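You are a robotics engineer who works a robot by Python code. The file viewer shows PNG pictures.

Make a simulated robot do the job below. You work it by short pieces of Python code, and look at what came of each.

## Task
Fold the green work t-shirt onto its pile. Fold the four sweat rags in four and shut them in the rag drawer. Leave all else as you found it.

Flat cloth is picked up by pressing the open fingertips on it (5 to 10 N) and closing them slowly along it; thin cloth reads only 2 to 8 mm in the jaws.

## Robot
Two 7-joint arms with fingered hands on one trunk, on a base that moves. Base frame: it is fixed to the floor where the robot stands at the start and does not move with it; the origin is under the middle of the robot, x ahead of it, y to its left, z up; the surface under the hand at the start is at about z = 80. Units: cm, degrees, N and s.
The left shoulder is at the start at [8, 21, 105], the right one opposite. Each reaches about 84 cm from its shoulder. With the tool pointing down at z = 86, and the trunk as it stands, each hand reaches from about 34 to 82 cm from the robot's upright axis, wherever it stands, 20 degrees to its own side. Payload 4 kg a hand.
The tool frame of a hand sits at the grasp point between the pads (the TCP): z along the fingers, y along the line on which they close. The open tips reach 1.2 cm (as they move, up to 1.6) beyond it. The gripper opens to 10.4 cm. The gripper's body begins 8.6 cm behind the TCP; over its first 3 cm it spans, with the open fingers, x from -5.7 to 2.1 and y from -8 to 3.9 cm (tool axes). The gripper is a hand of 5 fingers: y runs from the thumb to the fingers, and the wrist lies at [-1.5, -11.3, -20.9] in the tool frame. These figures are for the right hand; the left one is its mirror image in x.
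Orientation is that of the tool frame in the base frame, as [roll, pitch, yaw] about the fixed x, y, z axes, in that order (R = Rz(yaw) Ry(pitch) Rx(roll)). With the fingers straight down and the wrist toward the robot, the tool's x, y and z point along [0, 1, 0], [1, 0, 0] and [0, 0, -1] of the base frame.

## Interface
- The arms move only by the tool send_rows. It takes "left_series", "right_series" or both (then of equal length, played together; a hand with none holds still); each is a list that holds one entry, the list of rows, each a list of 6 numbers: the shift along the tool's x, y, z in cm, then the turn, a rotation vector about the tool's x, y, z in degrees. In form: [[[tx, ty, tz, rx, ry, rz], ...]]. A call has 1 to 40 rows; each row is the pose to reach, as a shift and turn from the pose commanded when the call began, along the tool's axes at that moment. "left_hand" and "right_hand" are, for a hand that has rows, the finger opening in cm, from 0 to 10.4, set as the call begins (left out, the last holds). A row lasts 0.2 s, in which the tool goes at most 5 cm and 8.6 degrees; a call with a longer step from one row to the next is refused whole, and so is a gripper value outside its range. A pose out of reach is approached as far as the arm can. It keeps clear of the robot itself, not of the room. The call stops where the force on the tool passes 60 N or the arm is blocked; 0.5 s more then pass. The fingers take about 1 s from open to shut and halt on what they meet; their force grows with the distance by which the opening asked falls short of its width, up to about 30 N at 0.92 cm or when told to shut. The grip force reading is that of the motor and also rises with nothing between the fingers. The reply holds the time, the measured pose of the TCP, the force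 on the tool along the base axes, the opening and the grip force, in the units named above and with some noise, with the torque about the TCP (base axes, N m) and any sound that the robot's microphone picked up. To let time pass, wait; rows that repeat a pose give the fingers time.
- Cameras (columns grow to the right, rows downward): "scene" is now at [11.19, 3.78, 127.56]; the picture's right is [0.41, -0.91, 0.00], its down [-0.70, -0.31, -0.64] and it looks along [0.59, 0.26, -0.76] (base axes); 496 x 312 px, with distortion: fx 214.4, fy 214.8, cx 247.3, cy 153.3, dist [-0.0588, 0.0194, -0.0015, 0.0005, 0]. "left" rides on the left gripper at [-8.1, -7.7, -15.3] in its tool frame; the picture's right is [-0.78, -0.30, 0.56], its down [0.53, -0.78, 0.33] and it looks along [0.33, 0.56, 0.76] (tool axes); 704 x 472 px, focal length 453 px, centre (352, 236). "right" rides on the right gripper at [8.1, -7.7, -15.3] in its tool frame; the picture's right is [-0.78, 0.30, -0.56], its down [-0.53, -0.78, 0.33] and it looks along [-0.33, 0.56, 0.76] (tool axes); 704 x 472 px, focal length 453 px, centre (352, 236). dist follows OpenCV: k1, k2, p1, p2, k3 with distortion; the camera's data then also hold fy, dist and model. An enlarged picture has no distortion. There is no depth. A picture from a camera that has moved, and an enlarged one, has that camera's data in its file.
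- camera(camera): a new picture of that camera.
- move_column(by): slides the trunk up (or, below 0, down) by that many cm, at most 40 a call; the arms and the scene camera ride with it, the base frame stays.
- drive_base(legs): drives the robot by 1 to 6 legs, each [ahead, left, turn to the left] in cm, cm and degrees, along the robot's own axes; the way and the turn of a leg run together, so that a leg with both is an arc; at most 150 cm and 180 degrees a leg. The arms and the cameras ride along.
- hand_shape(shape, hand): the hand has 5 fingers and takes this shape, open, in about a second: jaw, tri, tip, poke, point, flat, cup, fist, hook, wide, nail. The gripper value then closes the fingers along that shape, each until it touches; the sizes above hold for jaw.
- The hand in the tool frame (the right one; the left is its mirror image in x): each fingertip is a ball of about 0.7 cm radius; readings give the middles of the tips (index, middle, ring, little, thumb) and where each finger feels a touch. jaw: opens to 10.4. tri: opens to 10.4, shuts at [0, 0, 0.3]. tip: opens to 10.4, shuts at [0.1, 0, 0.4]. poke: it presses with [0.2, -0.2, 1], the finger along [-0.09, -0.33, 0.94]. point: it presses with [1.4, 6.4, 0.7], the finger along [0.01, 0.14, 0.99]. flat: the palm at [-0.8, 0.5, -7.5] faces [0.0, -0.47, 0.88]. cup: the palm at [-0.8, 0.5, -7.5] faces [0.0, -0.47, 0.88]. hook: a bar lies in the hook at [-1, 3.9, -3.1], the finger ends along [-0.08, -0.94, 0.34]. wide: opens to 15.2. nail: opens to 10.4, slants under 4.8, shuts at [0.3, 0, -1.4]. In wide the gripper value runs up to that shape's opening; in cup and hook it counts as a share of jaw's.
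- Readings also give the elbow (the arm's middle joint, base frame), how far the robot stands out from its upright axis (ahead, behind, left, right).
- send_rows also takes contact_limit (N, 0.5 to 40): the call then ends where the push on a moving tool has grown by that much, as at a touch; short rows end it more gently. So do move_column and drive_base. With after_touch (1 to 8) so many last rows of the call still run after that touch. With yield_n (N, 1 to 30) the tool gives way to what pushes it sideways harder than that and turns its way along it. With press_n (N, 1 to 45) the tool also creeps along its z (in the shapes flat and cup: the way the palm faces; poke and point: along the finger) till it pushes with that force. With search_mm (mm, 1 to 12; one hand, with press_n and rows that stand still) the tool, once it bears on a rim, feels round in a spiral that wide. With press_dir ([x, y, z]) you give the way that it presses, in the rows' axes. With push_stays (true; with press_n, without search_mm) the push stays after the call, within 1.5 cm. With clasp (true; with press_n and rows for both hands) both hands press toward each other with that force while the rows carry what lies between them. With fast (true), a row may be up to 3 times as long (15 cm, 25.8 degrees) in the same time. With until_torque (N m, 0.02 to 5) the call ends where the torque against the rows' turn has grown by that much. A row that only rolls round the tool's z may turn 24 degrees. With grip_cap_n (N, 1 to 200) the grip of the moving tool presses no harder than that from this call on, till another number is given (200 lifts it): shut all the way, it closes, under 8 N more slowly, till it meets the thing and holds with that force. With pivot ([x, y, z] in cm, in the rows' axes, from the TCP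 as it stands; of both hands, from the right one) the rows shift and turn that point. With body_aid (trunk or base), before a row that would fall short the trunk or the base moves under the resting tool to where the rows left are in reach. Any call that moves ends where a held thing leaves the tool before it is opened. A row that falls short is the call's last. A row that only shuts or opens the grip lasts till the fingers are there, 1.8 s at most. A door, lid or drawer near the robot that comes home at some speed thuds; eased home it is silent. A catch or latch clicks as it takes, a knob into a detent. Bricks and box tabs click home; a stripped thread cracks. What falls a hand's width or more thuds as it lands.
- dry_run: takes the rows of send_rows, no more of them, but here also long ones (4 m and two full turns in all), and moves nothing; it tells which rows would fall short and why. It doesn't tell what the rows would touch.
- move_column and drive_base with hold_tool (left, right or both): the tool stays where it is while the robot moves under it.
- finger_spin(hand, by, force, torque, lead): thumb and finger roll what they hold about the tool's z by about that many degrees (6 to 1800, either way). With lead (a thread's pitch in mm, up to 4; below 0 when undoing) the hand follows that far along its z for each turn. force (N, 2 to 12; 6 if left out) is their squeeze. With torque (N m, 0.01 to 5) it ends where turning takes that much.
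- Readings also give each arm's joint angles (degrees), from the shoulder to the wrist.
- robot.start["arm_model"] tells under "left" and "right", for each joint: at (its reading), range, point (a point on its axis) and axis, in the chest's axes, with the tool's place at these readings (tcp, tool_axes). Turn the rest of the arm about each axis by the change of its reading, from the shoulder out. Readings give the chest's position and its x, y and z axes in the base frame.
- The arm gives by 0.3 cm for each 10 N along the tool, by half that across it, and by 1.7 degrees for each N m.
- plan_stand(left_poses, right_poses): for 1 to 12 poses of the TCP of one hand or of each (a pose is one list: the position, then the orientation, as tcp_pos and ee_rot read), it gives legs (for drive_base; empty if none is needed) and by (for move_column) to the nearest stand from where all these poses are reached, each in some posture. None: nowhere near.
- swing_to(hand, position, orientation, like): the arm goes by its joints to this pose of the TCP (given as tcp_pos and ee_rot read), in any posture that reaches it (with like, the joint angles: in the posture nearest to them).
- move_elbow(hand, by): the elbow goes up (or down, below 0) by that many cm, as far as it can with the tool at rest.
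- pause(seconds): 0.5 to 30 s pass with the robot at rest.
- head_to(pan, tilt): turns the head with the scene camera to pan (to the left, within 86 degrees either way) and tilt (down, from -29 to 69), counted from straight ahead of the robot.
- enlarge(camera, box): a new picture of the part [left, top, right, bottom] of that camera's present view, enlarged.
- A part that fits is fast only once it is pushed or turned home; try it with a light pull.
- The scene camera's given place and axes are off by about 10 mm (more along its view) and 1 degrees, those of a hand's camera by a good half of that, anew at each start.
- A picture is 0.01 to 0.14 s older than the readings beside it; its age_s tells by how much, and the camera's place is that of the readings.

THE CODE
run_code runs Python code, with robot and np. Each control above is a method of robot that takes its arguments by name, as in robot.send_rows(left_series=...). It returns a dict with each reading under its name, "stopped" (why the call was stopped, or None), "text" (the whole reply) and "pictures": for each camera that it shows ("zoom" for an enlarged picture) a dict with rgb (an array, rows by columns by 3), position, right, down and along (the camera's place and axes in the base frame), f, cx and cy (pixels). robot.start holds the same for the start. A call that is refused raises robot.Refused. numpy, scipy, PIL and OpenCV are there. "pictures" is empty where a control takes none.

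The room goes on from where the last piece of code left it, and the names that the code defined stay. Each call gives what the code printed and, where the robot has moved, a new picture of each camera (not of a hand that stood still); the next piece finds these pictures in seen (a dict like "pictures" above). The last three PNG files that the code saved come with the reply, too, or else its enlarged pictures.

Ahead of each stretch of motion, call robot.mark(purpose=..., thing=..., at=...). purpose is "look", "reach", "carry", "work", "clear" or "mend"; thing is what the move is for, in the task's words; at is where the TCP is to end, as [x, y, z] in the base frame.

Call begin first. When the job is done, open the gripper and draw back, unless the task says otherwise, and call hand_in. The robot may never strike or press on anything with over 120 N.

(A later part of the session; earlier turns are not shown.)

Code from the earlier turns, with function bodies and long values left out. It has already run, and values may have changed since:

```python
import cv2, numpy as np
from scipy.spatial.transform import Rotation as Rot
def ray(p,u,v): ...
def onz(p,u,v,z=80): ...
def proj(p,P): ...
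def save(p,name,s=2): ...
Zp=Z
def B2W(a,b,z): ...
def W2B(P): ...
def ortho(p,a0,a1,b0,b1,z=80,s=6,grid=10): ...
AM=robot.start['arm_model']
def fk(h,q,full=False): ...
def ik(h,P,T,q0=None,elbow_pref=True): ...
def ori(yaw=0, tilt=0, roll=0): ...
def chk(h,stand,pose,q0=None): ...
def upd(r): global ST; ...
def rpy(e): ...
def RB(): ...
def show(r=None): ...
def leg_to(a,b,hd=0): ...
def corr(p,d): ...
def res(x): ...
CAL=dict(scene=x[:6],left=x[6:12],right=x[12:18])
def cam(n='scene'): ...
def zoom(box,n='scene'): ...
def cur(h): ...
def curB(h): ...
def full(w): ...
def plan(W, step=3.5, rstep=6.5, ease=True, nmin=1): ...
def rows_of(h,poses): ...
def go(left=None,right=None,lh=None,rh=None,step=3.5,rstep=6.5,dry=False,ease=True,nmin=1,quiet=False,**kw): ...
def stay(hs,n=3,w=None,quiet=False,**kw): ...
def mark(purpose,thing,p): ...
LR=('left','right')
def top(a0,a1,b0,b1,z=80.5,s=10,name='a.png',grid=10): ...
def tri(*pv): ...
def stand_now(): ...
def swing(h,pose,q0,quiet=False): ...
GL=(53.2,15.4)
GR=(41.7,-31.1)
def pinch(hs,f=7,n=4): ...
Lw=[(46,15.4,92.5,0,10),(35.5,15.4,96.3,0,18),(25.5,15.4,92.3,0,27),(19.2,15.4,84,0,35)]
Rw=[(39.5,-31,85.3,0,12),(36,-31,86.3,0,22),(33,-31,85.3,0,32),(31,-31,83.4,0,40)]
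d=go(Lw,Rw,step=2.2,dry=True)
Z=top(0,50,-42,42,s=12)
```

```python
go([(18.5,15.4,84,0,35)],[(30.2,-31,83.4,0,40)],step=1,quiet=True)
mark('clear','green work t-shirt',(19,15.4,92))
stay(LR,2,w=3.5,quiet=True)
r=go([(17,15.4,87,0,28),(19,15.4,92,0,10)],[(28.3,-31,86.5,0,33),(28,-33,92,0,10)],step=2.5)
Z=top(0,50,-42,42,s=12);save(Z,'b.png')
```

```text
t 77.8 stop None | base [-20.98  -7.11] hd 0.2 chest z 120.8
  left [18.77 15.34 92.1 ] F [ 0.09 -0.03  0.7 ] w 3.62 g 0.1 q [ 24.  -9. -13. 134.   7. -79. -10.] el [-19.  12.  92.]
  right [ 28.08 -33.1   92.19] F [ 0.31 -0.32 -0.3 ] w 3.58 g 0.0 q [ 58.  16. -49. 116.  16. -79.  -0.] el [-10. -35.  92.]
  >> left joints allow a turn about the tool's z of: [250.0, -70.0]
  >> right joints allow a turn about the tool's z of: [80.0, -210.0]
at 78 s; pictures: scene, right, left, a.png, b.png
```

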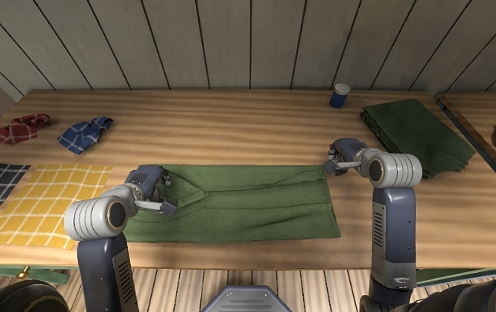

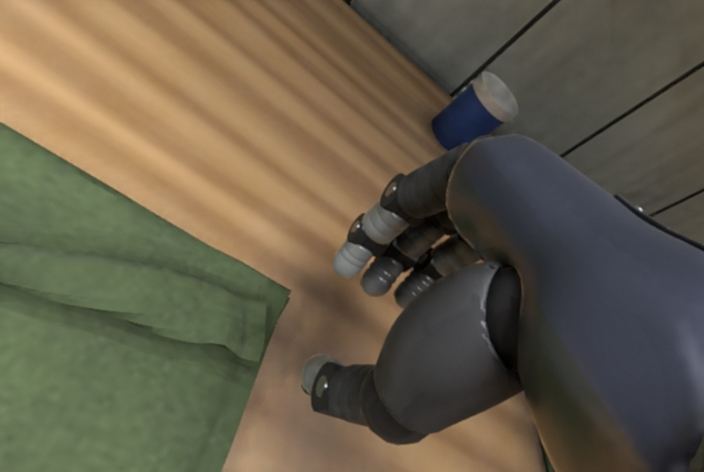

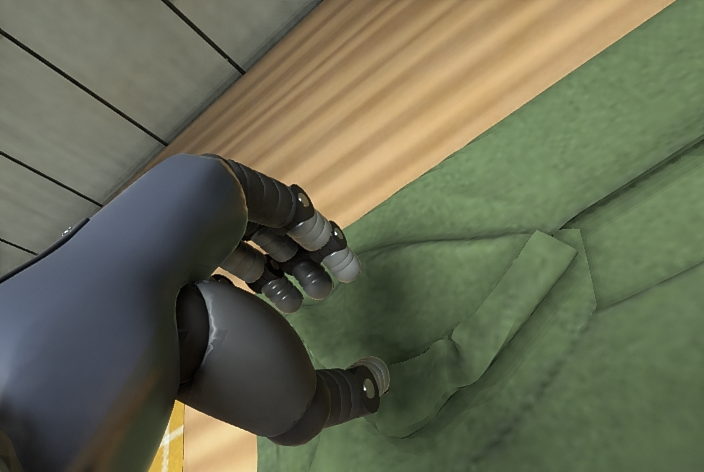

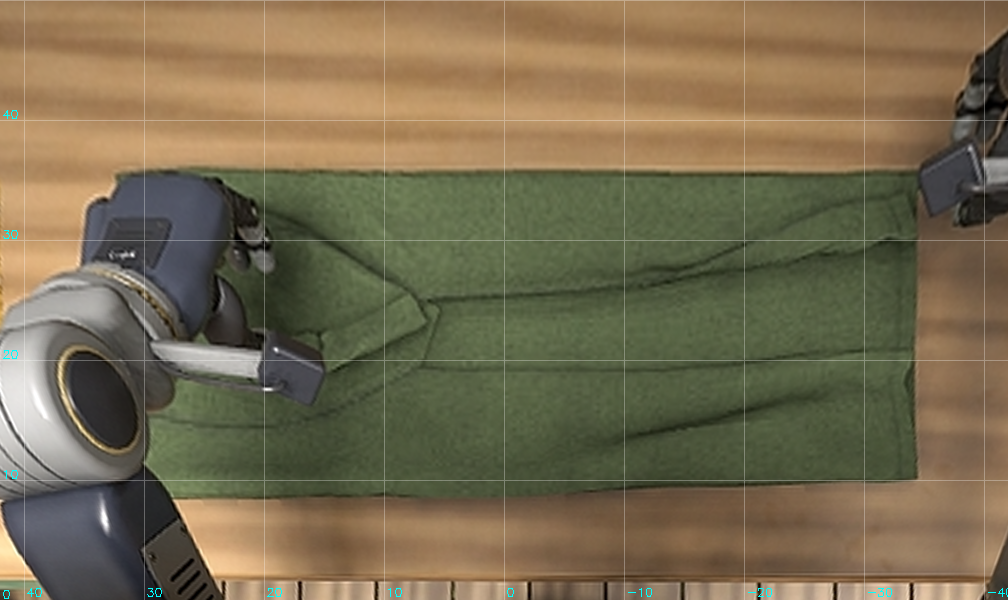

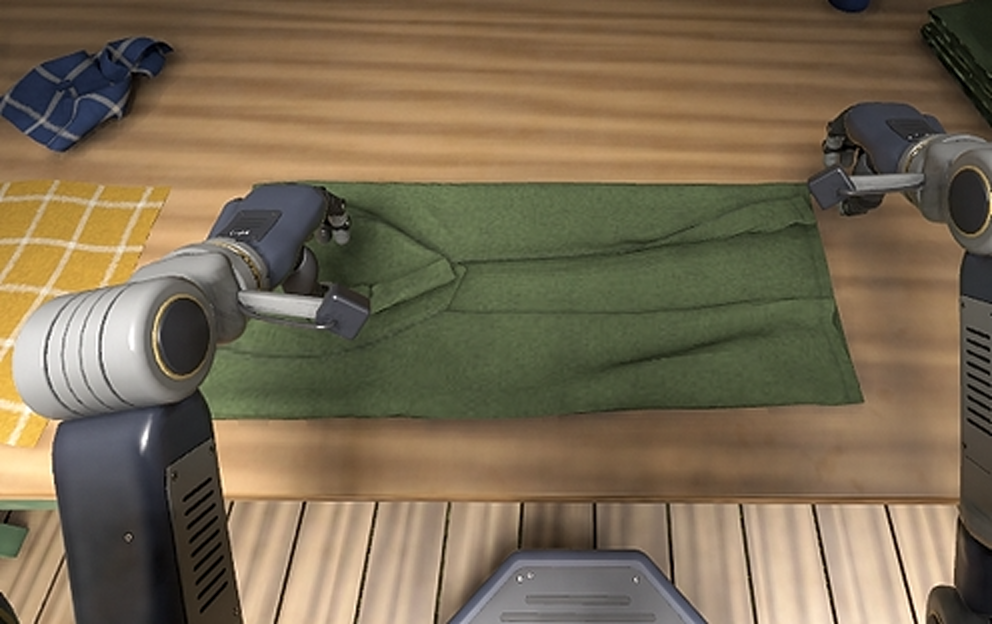

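```python
Z1=zoom([340,200,640,460],'left');Z2=zoom([80,230,340,400],'right')
Z3=zoom([160,160,250,215]);Z4=zoom([270,150,345,195])
def fit(p,h): 
    im=p['rgb'];return cv2.resize(im,None,fx=h/im.shape[0],fy=h/im.shape[0],interpolation=cv2.INTER_CUBIC)
print([z['rgb'].shape for z in(Z1,Z2,Z3,Z4)])
def enh(im):
    im=im.astype(float);lo,hi=np.percentile(im,[1,99]);return np.clip((im-lo)/(hi-lo)*255,0,255).astype(np.uint8)
def side(ps,name,s=1):
    ims=[enh(p['rgb']) for p in ps];H=max(i.shape[0] for i in ims)
    ims=[np.pad(i,((0,H-i.shape[0]),(0,0),(0,0))) for i in ims];print('x offsets',np.cumsum([0]+[i.shape[1] for i in ims]));save(np.hstack(ims),name,s)
side([Z1,Z3],'a.png');side([Z2,Z4],'b.png')
```

```text
[(472, 704, 3), (472, 704, 3), (312, 496, 3), (312, 496, 3)]
x offsets [   0  704 1200]
x offsets [   0  704 1200]
at 78 s; pictures: a.png, b.png
```

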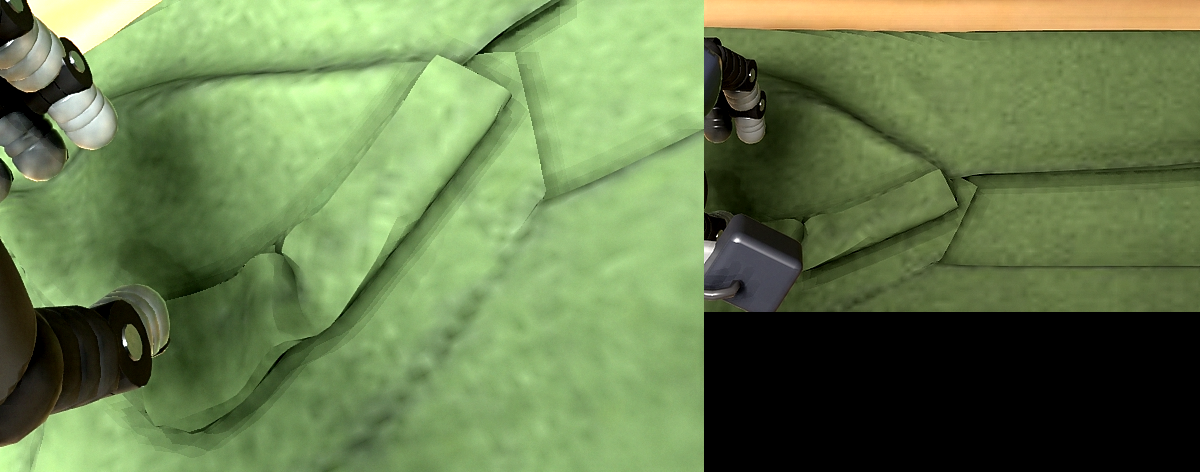

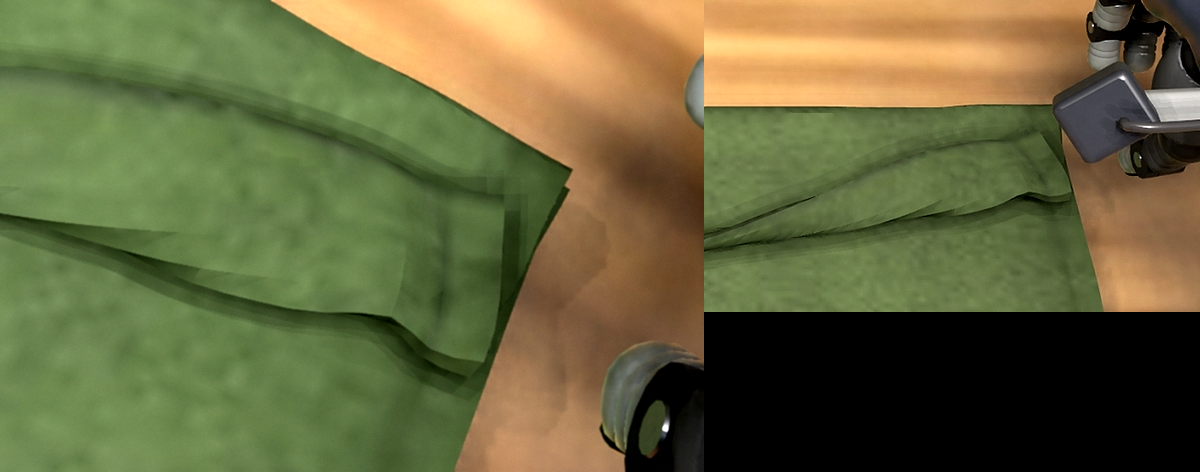

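```python
for l,s_ in [((437,55),(941,169)),((512,96),(957,206)),((516,53),(976,186)),((545,198),(944,262)),((280,252),(803,221))]:
    print(tri((Z1,l),(Z3,(s_[0]-704,s_[1]))))
for l,s_ in [((504,195),(1040,131)),((485,362),(1069,194)),((392,316),(1030,193))]:
    print(tri((Z2,l),(Z4,(s_[0]-704,s_[1]))))
for uv in [(165,300),(150,420),(190,430),(330,335)]: print(W2B(onz(Z1,*uv,82.3)))
```

```text
[24.69  7.26 81.99  0.06]
[22.61  6.15 81.19  0.01]
[24.16  5.27 80.72  0.01]
[20.31  7.03 78.66  0.05]
[21.35 14.79 81.78  0.02]
[ 31.49 -31.94  84.47   0.18]
[ 30.6  -34.61  79.51   0.07]
[ 29.19 -31.48  82.11   0.17]
[21.51 19.08 82.3 ]
[18.03 20.74 82.3 ]
[17.2  19.43 82.3 ]
[17.96 14.11 82.3 ]
at 78 s; pictures: none, as the robot has not moved
```

```python
mark('work','green work t-shirt',(9,16.5,83.4))
r=go([(22,16.5,87,0,-15),(22.3,16.5,83.55,0,-15)],[(32.6,-30.5,87,0,-15),(33,-30.2,83.4,0,-15)],step=3,quiet=True)
Lw=[(20,16.5,83.45,0,-15),(9.5,16.5,83.3,0,-15),(8.5,19,90,-15,-5)];Rw=[(31,-30.2,83.3,0,-15),(22.5,-30.2,83.1,0,-15),(22,-28,90,15,-5)]
d=go(Lw,Rw,step=2,dry=True)
if 'every row' in d['text']: r=go(Lw,Rw,step=2)
Z=top(0,50,-42,42,s=12);save(Z,'b.png')
```

```text
dry 13 rows: every row is in reach
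left fingertips at the last pose, as now bent (base frame): [[39.4, 32.9, 89.3], [39.3, 34.6, 89.3], [39.2, 36.2, 89.7], [39.4, 37.7, 90.8], [34.3, 33.1, 89.8]]
right fingertips at the last pose, as now bent (base frame): [[67.1, -4.8, 89.3], [68.0, -6.2, 89.3], [69.1, -7.4, 89.7], [70.1, -8.6, 90.9], [63.3, -8.1, 89.8]]
t 83.0 stop None | base [-20.98  -7.11] hd 0.2 chest z 120.85
  left [ 8.5  19.02 89.91] F [-0.47  0.48  0.7 ] w 3.62 g 0.0 q [  32.  -10.    4.  138.   26. -104.  -40.] el [-19.  10.  92.]
  right [ 22.03 -28.06  90.13] F [ 0.06 -0.13 -0.6 ] w 3.58 g 0.1 q [ 56.  18. -54. 118.  22. -96.  -5.] el [ -9. -36.  92.]
  >> left joints allow a turn about the tool's z of: [10.0, -80.0]
  >> right joints allow a turn about the tool's z of: [60.0, -200.0]
at 83 s; pictures: scene, right, left, a.png, b.png
```

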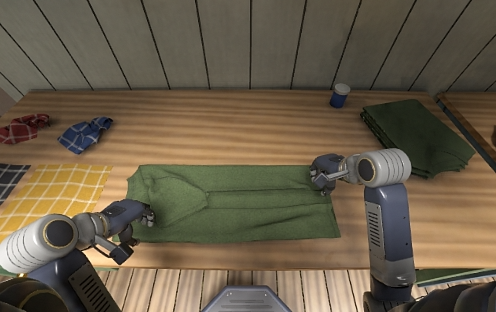

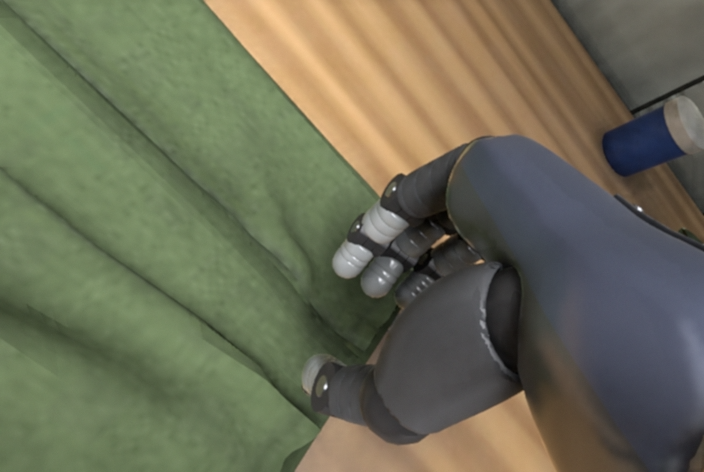

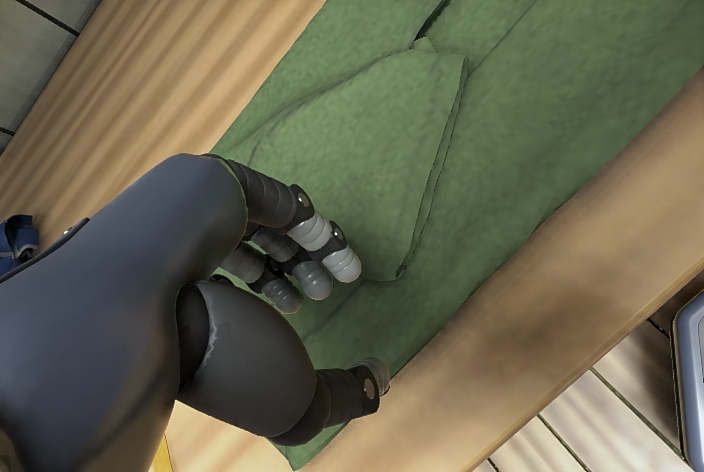

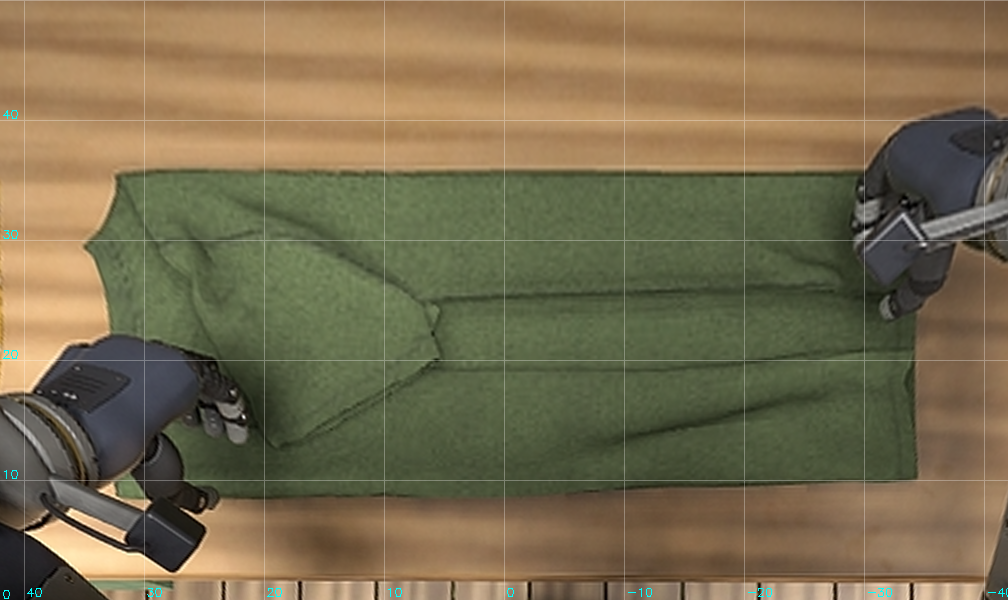

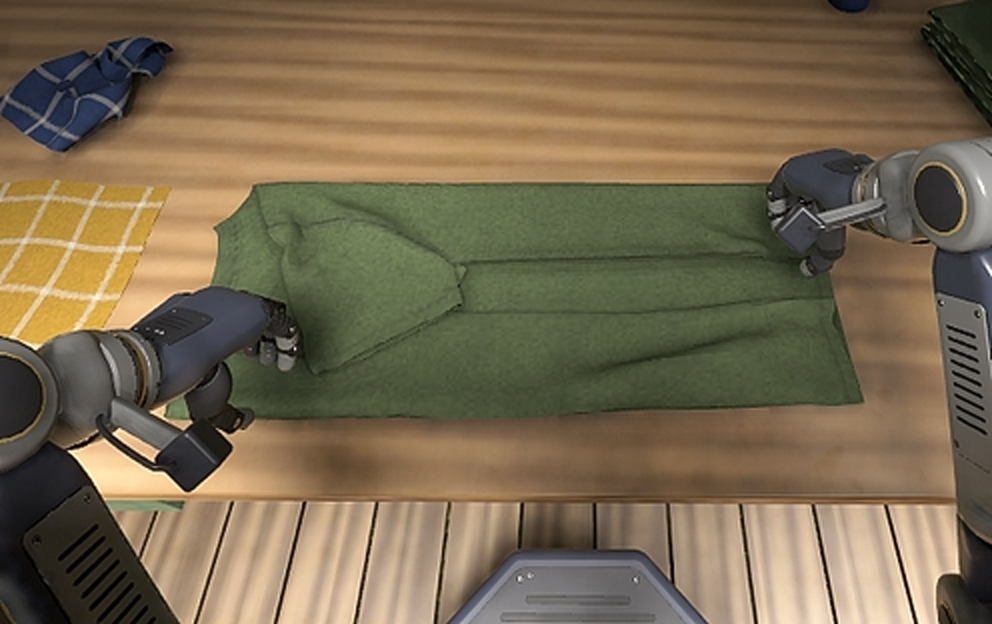

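```python
Zp2=zoom([350,90,485,190]);save(Zp2,'a.png')
def segd(p0,p1,q0,q1):
    t=np.linspace(0,1,7)[:,None];A=p0+(p1-p0)*t;B=q0+(q1-q0)*t
    return np.linalg.norm(A[:,None]-B[None],axis=2).min()
def caps(h,q):
    P,T,pts,_=fk(h,q,True);s=1 if h=='right' else -1
    palm=P+T@[-1.5*s,-1.5,-8];camp=P+T@[8.1*s,-7.7,-15.3];w=pts[5]
    return [(pts[1],pts[3],5.5),(pts[3],w,5),(w,palm,4.8),(palm,P,3),(camp,camp+T@[-3*s,0,-2],2.5)]
def clear(ql,qr): return min(segd(a[0],a[1],b[0],b[1])-a[2]-b[2] for a in caps('left',ql) for b in caps('right',qr))
def evalpath(stand,Lp,Rp,q0l=(30,40,-40,90,20,-65,10),q0r=(30,40,-40,90,20,-65,10),verbose=False):
    a,b,hd,zc=stand;Rz=Rot.from_euler('z',-hd,degrees=True).as_matrix()
    q={'left':np.array(q0l,float),'right':np.array(q0r,float)};worst=0;cl=99;mg=99;body=99
    for i in range(max(len(Lp or []),len(Rp or []))):
        for h,Pp in(('left',Lp),('right',Rp)):
            if not Pp: continue
            p=full(Pp[i]);q[h],e,er=ik(h,Rz@(p[:3]-[a,b,zc]),Rz@ori(*p[3:]),q[h]);worst=max(worst,e+er/5)
            rg=np.array(AM[h]['range']);mg=min(mg,np.minimum(q[h]-rg[:,0],rg[:,1]-q[h]).min())
            el=fk(h,q[h],True)[2][3]
            body=min(body,min(segd(c[0],c[1],np.array([0,0,-60.]),np.array([0,0,10.]))-c[2]-11 for c in caps(h,q[h])[:]))
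            if verbose: print(h,p,np.round(q[h]),'e %.1f'%e,'el',np.round(Rz.T@el+[a,b,zc]))
        if Lp and Rp: cl=min(cl,clear(q['left'],q['right']))
    return np.round([worst,mg,cl,body],1)
bz=[(29.5,81.4),(20,100),(0,108),(-18,98),(-28,84)]
for yl,yr in[(-45,45),(-90,90),(-60,80),(0,90),(30,100),(70,110)]:
    for st in[(-21,5,0,121),(-21,0,15,121),(-21,-10,30,121),(-21,-18,45,121),(-26,-10,30,121)]:
        print(yl,yr,st,evalpath(st,[(11.8,b,z,yl) for b,z in bz],[(32.5,b,z,yr) for b,z in bz]))
```

```text
-45 45 (-21, 5, 0, 121) [ 0.   0.  -4.3  1.1]
-45 45 (-21, 0, 15, 121) [ 0.   0.  -4.3  4.1]
-45 45 (-21, -10, 30, 121) [ 0.   3.9 -5.2  5.1]
-45 45 (-21, -18, 45, 121) [ 0.   1.3 -6.4  5.1]
-45 45 (-26, -10, 30, 121) [ 0.   8.1 -4.3  4.9]
-90 90 (-21, 5, 0, 121) [1.1 0.  1.1 5.4]
-90 90 (-21, 0, 15, 121) [0.  0.  1.2 4.7]
-90 90 (-21, -10, 30, 121) [0.  0.  1.1 5.1]
-90 90 (-21, -18, 45, 121) [0.8 0.  0.9 4.9]
-90 90 (-26, -10, 30, 121) [2.6 0.  1.3 4.5]
-60 80 (-21, 5, 0, 121) [ 0.   0.  -4.4  3.7]
-60 80 (-21, 0, 15, 121) [ 0.   0.  -4.1  4.7]
-60 80 (-21, -10, 30, 121) [ 0.   0.  -2.1  5.2]
-60 80 (-21, -18, 45, 121) [ 0.   0.  -0.9  4.6]
-60 80 (-26, -10, 30, 121) [ 1.5  0.  -2.3  4.9]
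0 90 (-21, 5, 0, 121) [ 1.1  0.  -8.1 -9.7]
0 90 (-21, 0, 15, 121) [ 0.   0.  -8.5  1.4]
0 90 (-21, -10, 30, 121) [ 0.   0.  -6.4  3.4]
0 90 (-21, -18, 45, 121) [ 0.2  0.  -6.9  2.6]
0 90 (-26, -10, 30, 121) [ 2.6  0.  -6.8  3. ]
30 100 (-21, 5, 0, 121) [  2.4   0.   -6.9 -10.3]
30 100 (-21, 0, 15, 121) [  0.4   0.   -8.3 -12.6]
30 100 (-21, -10, 30, 121) [ 1.1  0.  -7.9  0.4]
30 100 (-21, -18, 45, 121) [ 1.3  0.  -6.8  2.3]
30 100 (-26, -10, 30, 121) [ 3.8  0.  -9.5  0. ]
70 110 (-21, 5, 0, 121) [  7.5   0.   -6.5 -12.3]
70 110 (-21, 0, 15, 121) [  5.2   0.   -8.  -10.4]
70 110 (-21, -10, 30, 121) [  2.4   0.   -8.4 -13.3]
70 110 (-21, -18, 45, 121) [  2.6   0.   -8.6 -14. ]
70 110 (-26, -10, 30, 121) [ 5.   0.  -8.  -9.1]
at 83 s; pictures: a.png
```

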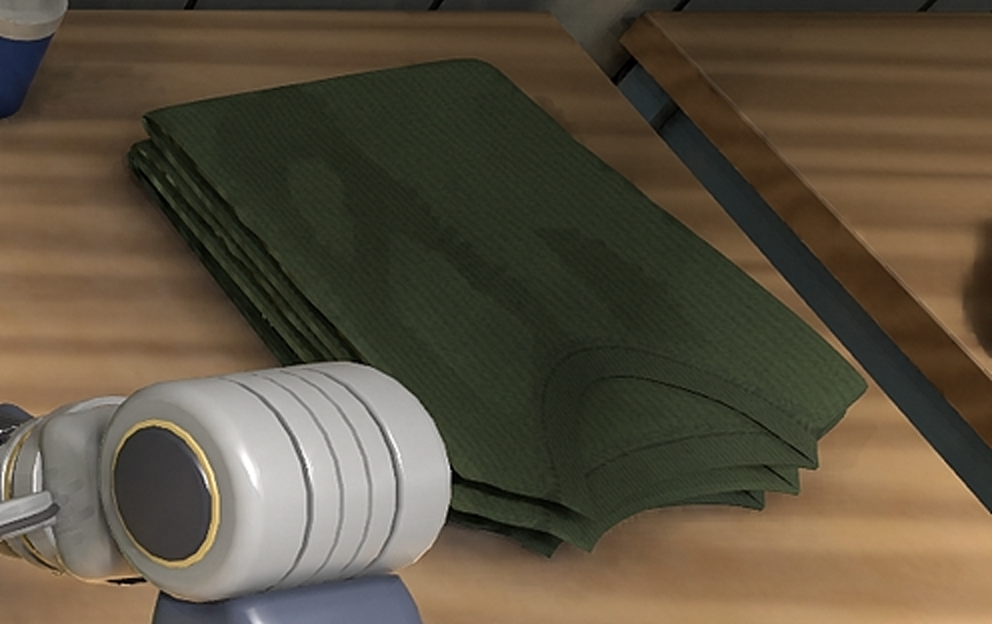

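```python
def static(stand,Lp,Rp):
    return evalpath(stand,[Lp],[Rp],q0l=(50,55,-70,90,30,-65,10),q0r=(50,55,-70,90,30,-65,10))
for yl,yr in[(-90,90),(-45,90),(-10,90),(-45,45)]:
  for hd in(0,25,45):
    s=''
    for br in(-20,-10,0,10,20,30,40):
        e=static((-24,0,hd,121),(11.8,br,82,yl),(32.5,br,82,yr))
        s+=' | %d: '%br+('X' if e[0]>0.3 else '%.0f,%.0f,%.0f'%(e[1],e[2],e[3]))
    print(yl,yr,hd,s)
for l,s_ in [((90,282),(143,115)),((828,228),(864,384)),((707,420),(590,552)),((833,305),(817,467)),((385,126),(480,60))]:
    Zpc=corr(Zp,CAL['scene'])
    print(tri((Zpc,np.array(l)/2),(Zp2,np.array(s_)/2)), W2B(onz(Zp2,*(np.array(s_)/2),85)))
```

```text
-90 90 0  | -20: 29,9,6 | -10: 36,9,6 | 0: 42,9,6 | 10: 28,9,6 | 20: X | 30: X | 40: X
-90 90 25  | -20: 22,8,5 | -10: 30,9,6 | 0: 39,9,6 | 10: 39,9,6 | 20: 30,9,6 | 30: 22,9,6 | 40: X
-90 90 45  | -20: 1,4,0 | -10: 6,8,5 | 0: 15,9,6 | 10: 31,9,6 | 20: 30,9,6 | 30: 23,9,6 | 40: 14,9,6
-45 90 0  | -20: 29,7,6 | -10: 36,10,6 | 0: 35,10,6 | 10: 28,10,6 | 20: X | 30: X | 40: X
-45 90 25  | -20: 22,3,5 | -10: 30,10,6 | 0: 39,10,6 | 10: 46,10,6 | 20: 49,10,6 | 30: 26,10,6 | 40: X
-45 90 45  | -20: 1,-2,3 | -10: 6,4,5 | 0: 15,10,6 | 10: 31,10,6 | 20: 49,10,6 | 30: 48,10,6 | 40: 31,10,6
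-10 90 0  | -20: 27,2,6 | -10: 25,7,6 | 0: 31,11,6 | 10: 22,11,6 | 20: X | 30: X | 40: X
-10 90 25  | -20: 22,-1,4 | -10: 30,4,6 | 0: 37,11,6 | 10: 42,11,6 | 20: 40,11,6 | 30: 26,11,6 | 40: X
-10 90 45  | -20: 1,-6,-0 | -10: 6,-1,5 | 0: 15,6,6 | 10: 31,11,6 | 20: 49,11,6 | 30: 55,11,6 | 40: 31,11,6
-45 45 0  | -20: 48,5,6 | -10: 46,5,6 | 0: 35,5,6 | 10: 28,5,6 | 20: 15,5,6 | 30: X | 40: X
-45 45 25  | -20: 13,3,5 | -10: 21,5,6 | 0: 40,5,6 | 10: 47,5,6 | 20: 49,5,6 | 30: 45,5,6 | 40: X
-45 45 45  | -20: 0,-4,3 | -10: 1,-3,5 | 0: 11,5,6 | 10: 20,5,6 | 20: 47,5,6 | 30: 48,5,6 | 40: 41,5,6
[ 62.31 -56.35  84.78   0.  ] [ 62.04 -56.16  85.  ]
[ 37.74 -89.57  85.41   0.02] [ 38.06 -90.11  85.  ]
[ 25.75 -66.55  86.57   0.18] [ 26.71 -67.94  85.  ]
[ 32.72 -84.38  84.23   0.08] [ 32.18 -83.51  85.  ]
[ 67.42 -81.72  85.51   0.23] [ 68.16 -82.7   85.  ]
at 83 s; pictures: none, as the robot has not moved
```

```python
GL=(10.9,29.4);GR=(33.0,29.4)
mark('reach','green work t-shirt',(*GL,81.6))
show(robot.drive_base(legs=[leg_to(-24,4,25)]))
print(curB('left'),curB('right'))
Lw=[(GL[0]-2,GL[1]+2,88,-70),(*GL,82.8,-90)];Rw=[(GR[0]-1,GR[1]-3,88,80),(*GR,82.8,90)]
d=go(Lw,Rw,dry=True)
```

```text
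t 84.8 stop None | base [-23.49   3.78] hd 25.7 chest z 120.91
  left [-8.29 39.74 89.97] F [ 0.81 -0.71 -0.8 ] w 3.62 g 0.1 q [  32.  -10.    4.  138.   26. -105.  -39.] el [-29.  20.  92.]
  right [24.05  2.87 90.04] F [0.6  0.21 0.  ] w 3.58 g 0.1 q [ 56.  18. -54. 118.  22. -96.  -5.] el [ -1. -17.  92.]
[-8.29 39.74 89.97  9.65 -5.    0.3 ] [24.05  2.87 90.04 39.75 -4.9   0.1 ]
dry 18 rows: every row is in reach
left fingertips at the last pose, as now bent (base frame): [[35.9, 41.5, 82.3], [37.5, 42.0, 82.3], [39.0, 42.6, 82.7], [40.5, 42.9, 84.0], [34.7, 46.5, 82.4]]
right fingertips at the last pose, as now bent (base frame): [[54.9, 53.4, 82.4], [56.5, 53.9, 82.4], [58.0, 54.5, 82.8], [59.4, 55.2, 84.0], [57.1, 48.9, 82.5]]
at 85 s; pictures: scene, right, left
```

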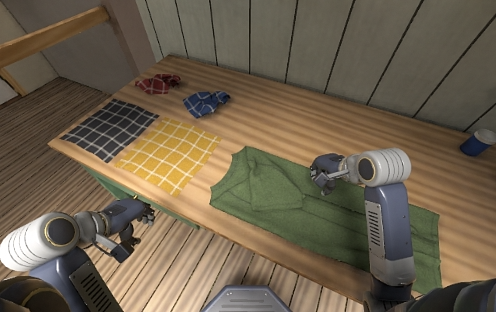

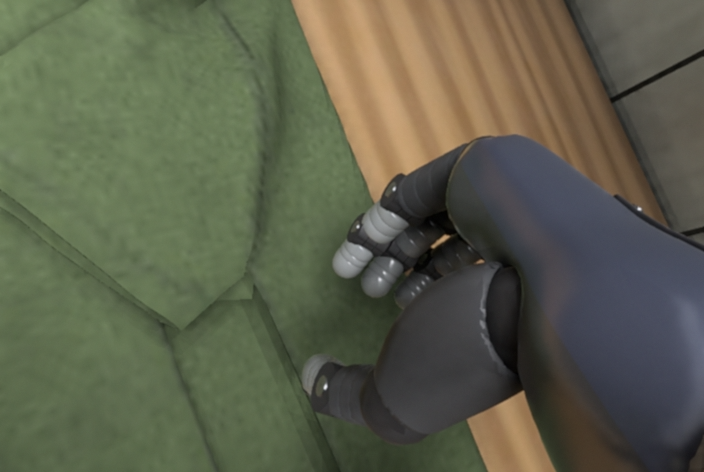

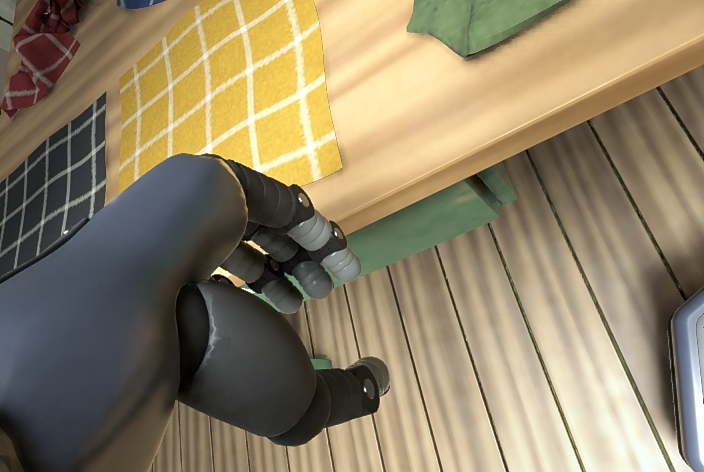

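```python
Z=top(0,45,10,45,s=20,grid=5)
Zr=zoom([110,60,250,130]);save(Zr,'b.png')
go(Lw,Rw,lh=4.2,rh=4.2)
```

```text
t 88.8 stop None | base [-23.5    3.79] hd 25.7 chest z 121.04
  left [10.84 29.78 82.75] F [-0.16  0.16 -0.5 ] w 4.15 g 0.1 q [  10.   28.  -20.   79.   48. -111.  -92.] el [-15.  34.  93.]
  right [32.79 29.61 82.59] F [-0.72  0.68 -0.7 ] w 4.21 g 0.1 q [  7.  54. -47.  45.  63. -62. -47.] el [ 15.  -5. 102.]
  >> left joints allow a turn about the tool's z of: [120.0, -180.0]
  >> right joints allow a turn about the tool's z of: [130.0, -30.0]
at 89 s; pictures: scene, right, left, a.png, b.png
```

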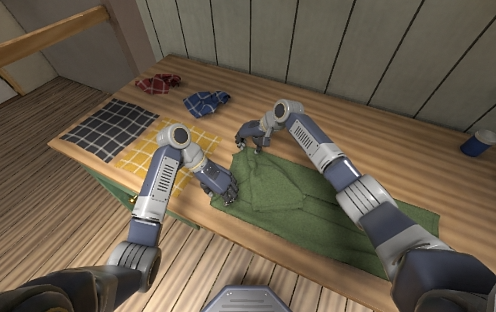

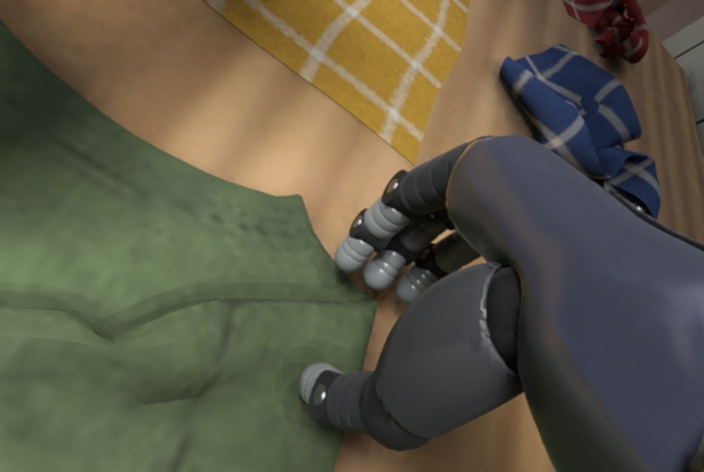

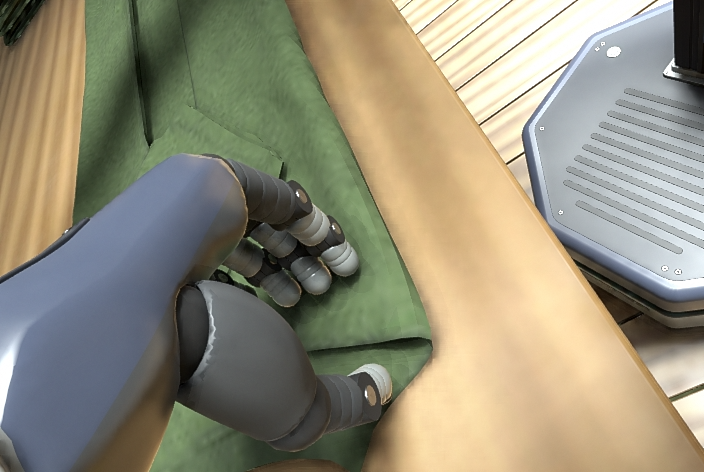

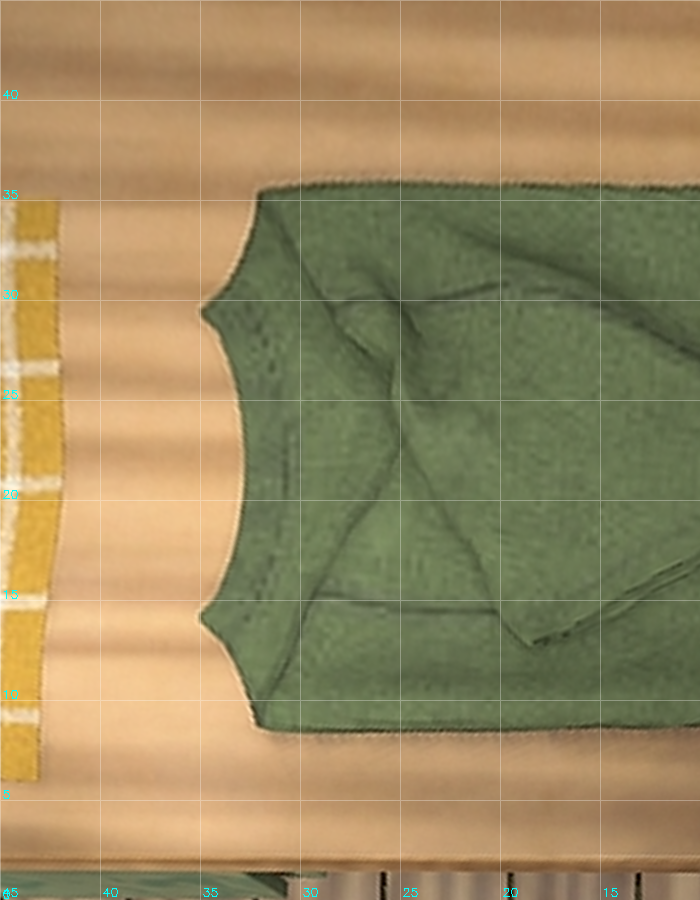

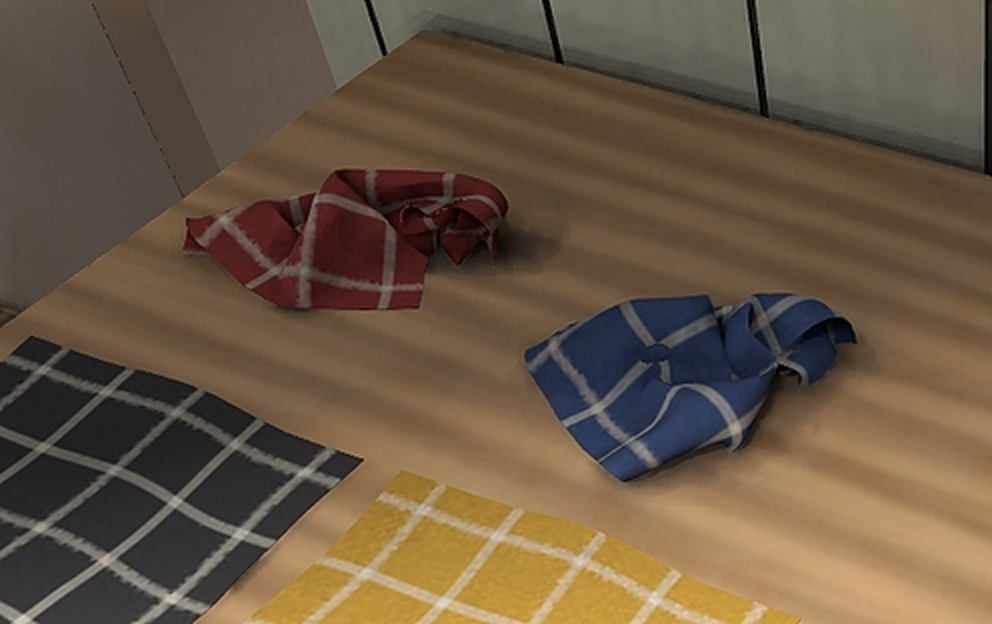

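```python
go([(11.1,29.0,82.0,-90)],[(32.6,28.9,82.0,90)],step=1.5,quiet=True)
pinch(LR)
mark('work','green work t-shirt',(11.1,-27,84))
go([(11.0,27.8,88,-90)],[(32.7,27.8,88,90)],step=1.8)
Z=zoom([170,100,330,240]);save(Z,'a.png')
```

```text
t 93.6 stop None | base [-23.5   3.8] hd 25.6 chest z 120.86
  left [11.33 28.89 81.57] F [ 1.74 -0.19  9.3 ] w 0.14 g 30.0 q [   9.   28.  -20.   78.   48. -109.  -92.] el [-16.  34.  94.]
  right [32.76 28.78 81.43] F [-0.57  0.2   4.1 ] w 0.0 g 29.9 q [  7.  54. -47.  45.  62. -62. -49.] el [ 15.  -6. 102.]
  >> left_mean force: [1.58, -0.06, 7.33]
  >> right_mean force: [0.12, -0.48, 6.15]
  >> left joints allow a turn about the tool's z of: [120.0, -180.0]
  >> right joints allow a turn about the tool's z of: [130.0, -30.0]
t 95.6 stop None | base [-23.5    3.79] hd 25.7 chest z 120.79
  left [10.84 27.66 87.67] F [ 0.88 -0.21 -0.2 ] w 0.03 g 29.9 q [   9.   32.  -23.   86.   54. -115.  -82.] el [-14.  35.  95.]
  right [32.49 27.87 87.9 ] F [-0.25  0.19  0.5 ] w 0.0 g 30.1 q [ 11.  56. -46.  55.  61. -70. -42.] el [ 16.  -7. 103.]
  >> left joints allow a turn about the tool's z of: [120.0, -160.0]
  >> right joints allow a turn about the tool's z of: [150.0, -40.0]
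at 96 s; pictures: scene, right, left, a.png
```

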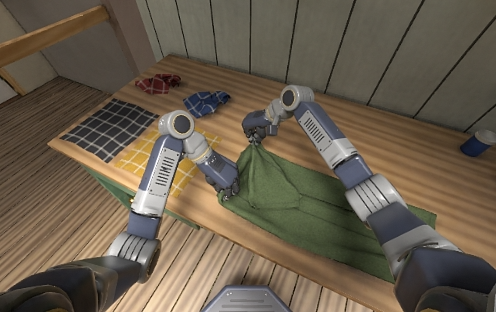

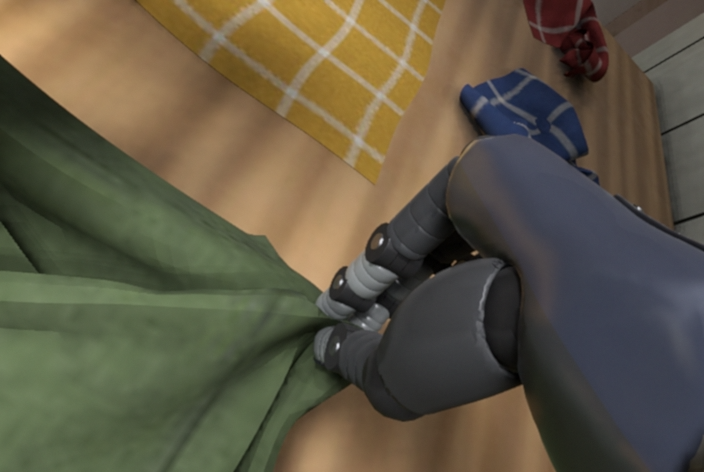

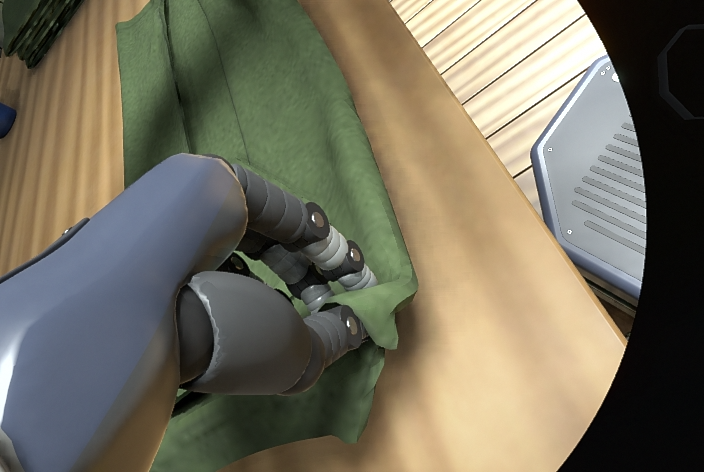

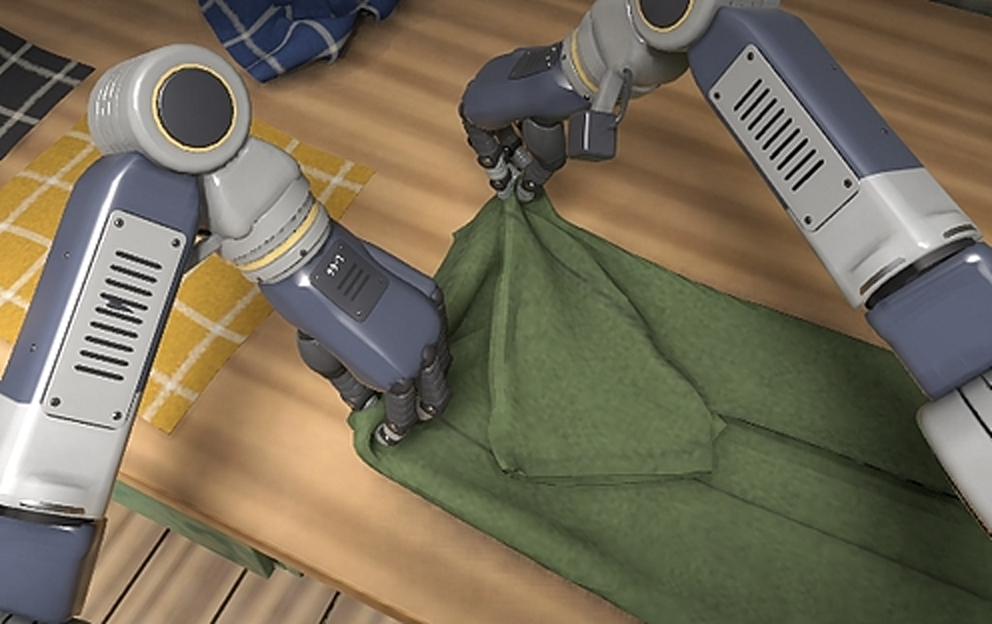

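```python
Lw=[(10.7,23,97,-80,5),(10.7,15,103.5,-65,8)];Rw=[(32.9,23,97,90,0),(32.9,15,103.5,90,0)]
d=go(Lw,Rw,step=2.5,dry=True)
if 'every row' in d['text']: go(Lw,Rw,step=2.5)
Z=zoom([150,60,460,290]);save(Z,'a.png')
```

```text
dry 11 rows: every row is in reach
left fingertips at the last pose, as now bent (base frame): [[40.4, 28.7, 103.3], [41.8, 30.2, 103.5], [42.6, 31.8, 103.7], [43.7, 32.9, 105.0], [40.1, 30.3, 103.4]]
right fingertips at the last pose, as now bent (base frame): [[60.7, 37.3, 103.0], [62.3, 37.8, 103.0], [63.9, 38.4, 103.3], [65.2, 39.1, 104.6], [61.7, 36.2, 103.0]]
t 98.5 stop None | base [-23.5    3.79] hd 25.7 chest z 120.75
  left [ 10.68  15.13 103.77] F [ 1.74 -0.19 -0.3 ] w 0.01 g 30.2 q [ 11.  48. -41. 110.  69. -98. -21.] el [ -9.  40. 100.]
  right [ 32.92  14.97 103.4 ] F [-0.57 -0.12  0.  ] w 0.0 g 30.0 q [ 29.  63. -39.  78.  69. -96. -35.] el [ 18. -15. 106.]
  >> left joints allow a turn about the tool's z of: [170.0, -70.0]
  >> right joints allow a turn about the tool's z of: [200.0, -70.0]
at 99 s; pictures: scene, right, left, a.png
```

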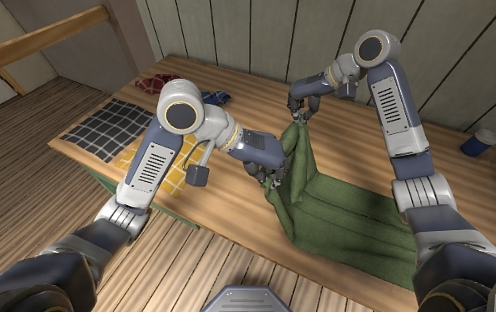

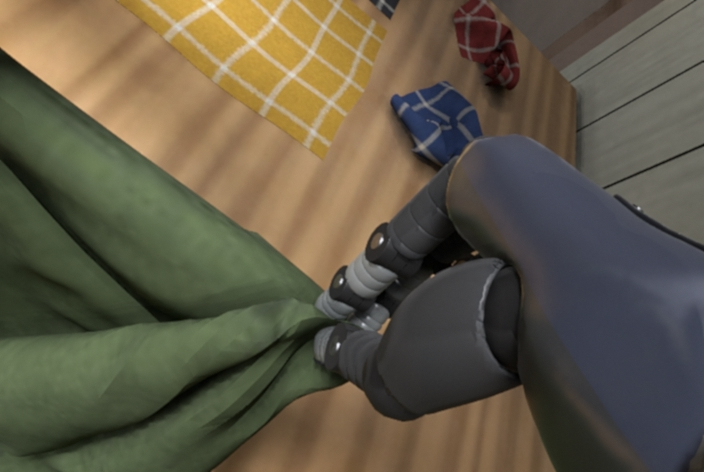

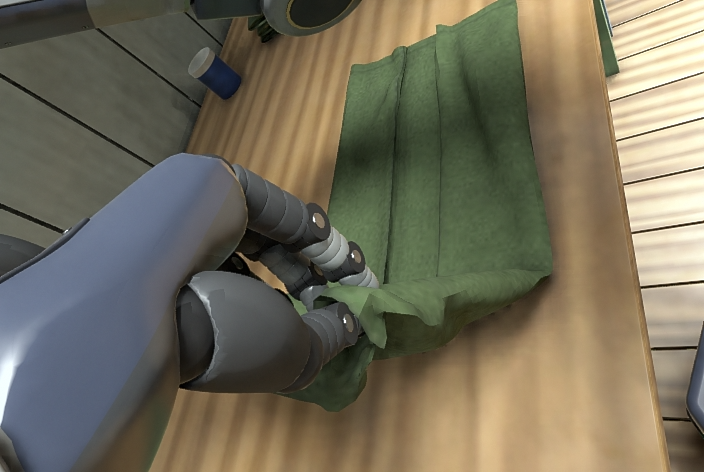

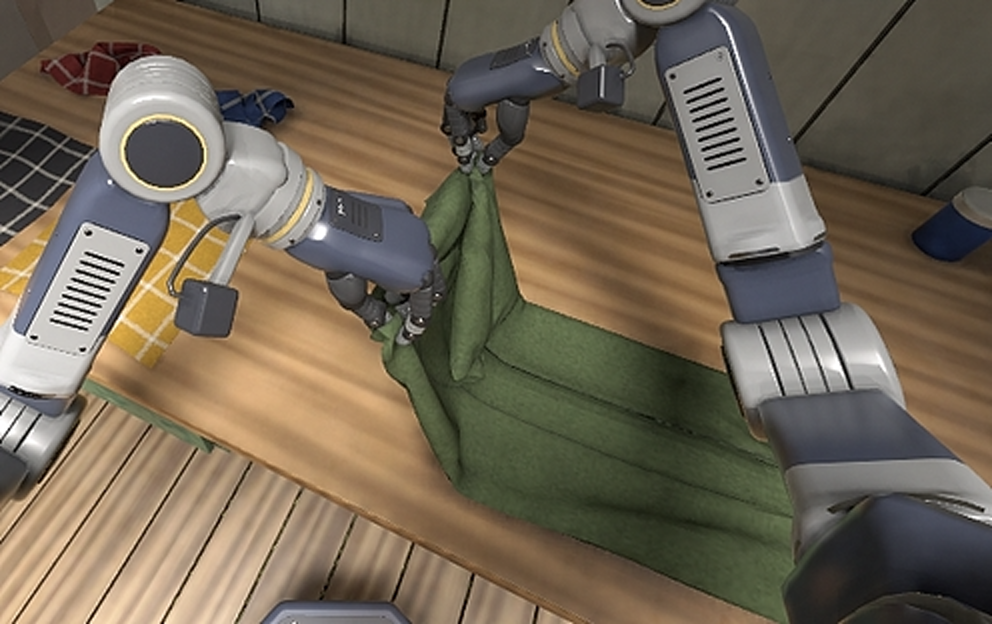

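```python
p=cam('left')
for uv in[(350,63),(514,0),(552,272)]: print(W2B(onz(p,*uv,80.6)))
show(robot.drive_base(legs=[leg_to(-23.5,-24.2,25.7)]))
Z=top(0,50,-42,20,s=14);save(Z,'b.png')
```

```text
[ 36.14 -36.95  80.6 ]
[  9.93 -33.02  80.6 ]
[ 8.07  3.85 80.6 ]
t 101.6 stop None | base [-23.81 -23.64] hd 25.8 chest z 120.87
  left [ 10.39 -12.36 103.75] F [ 1.32 -0.47 -1.4 ] w 0.01 g 30.3 q [ 11.  47. -41. 110.  69. -98. -21.] el [-10.  12. 100.]
  right [ 32.55 -12.37 103.39] F [-0.53  0.29 -0.3 ] w 0.0 g 30.1 q [ 29.  63. -39.  78.  69. -96. -35.] el [ 18. -42. 106.]
at 102 s; pictures: scene, right, left, a.png, b.png
```

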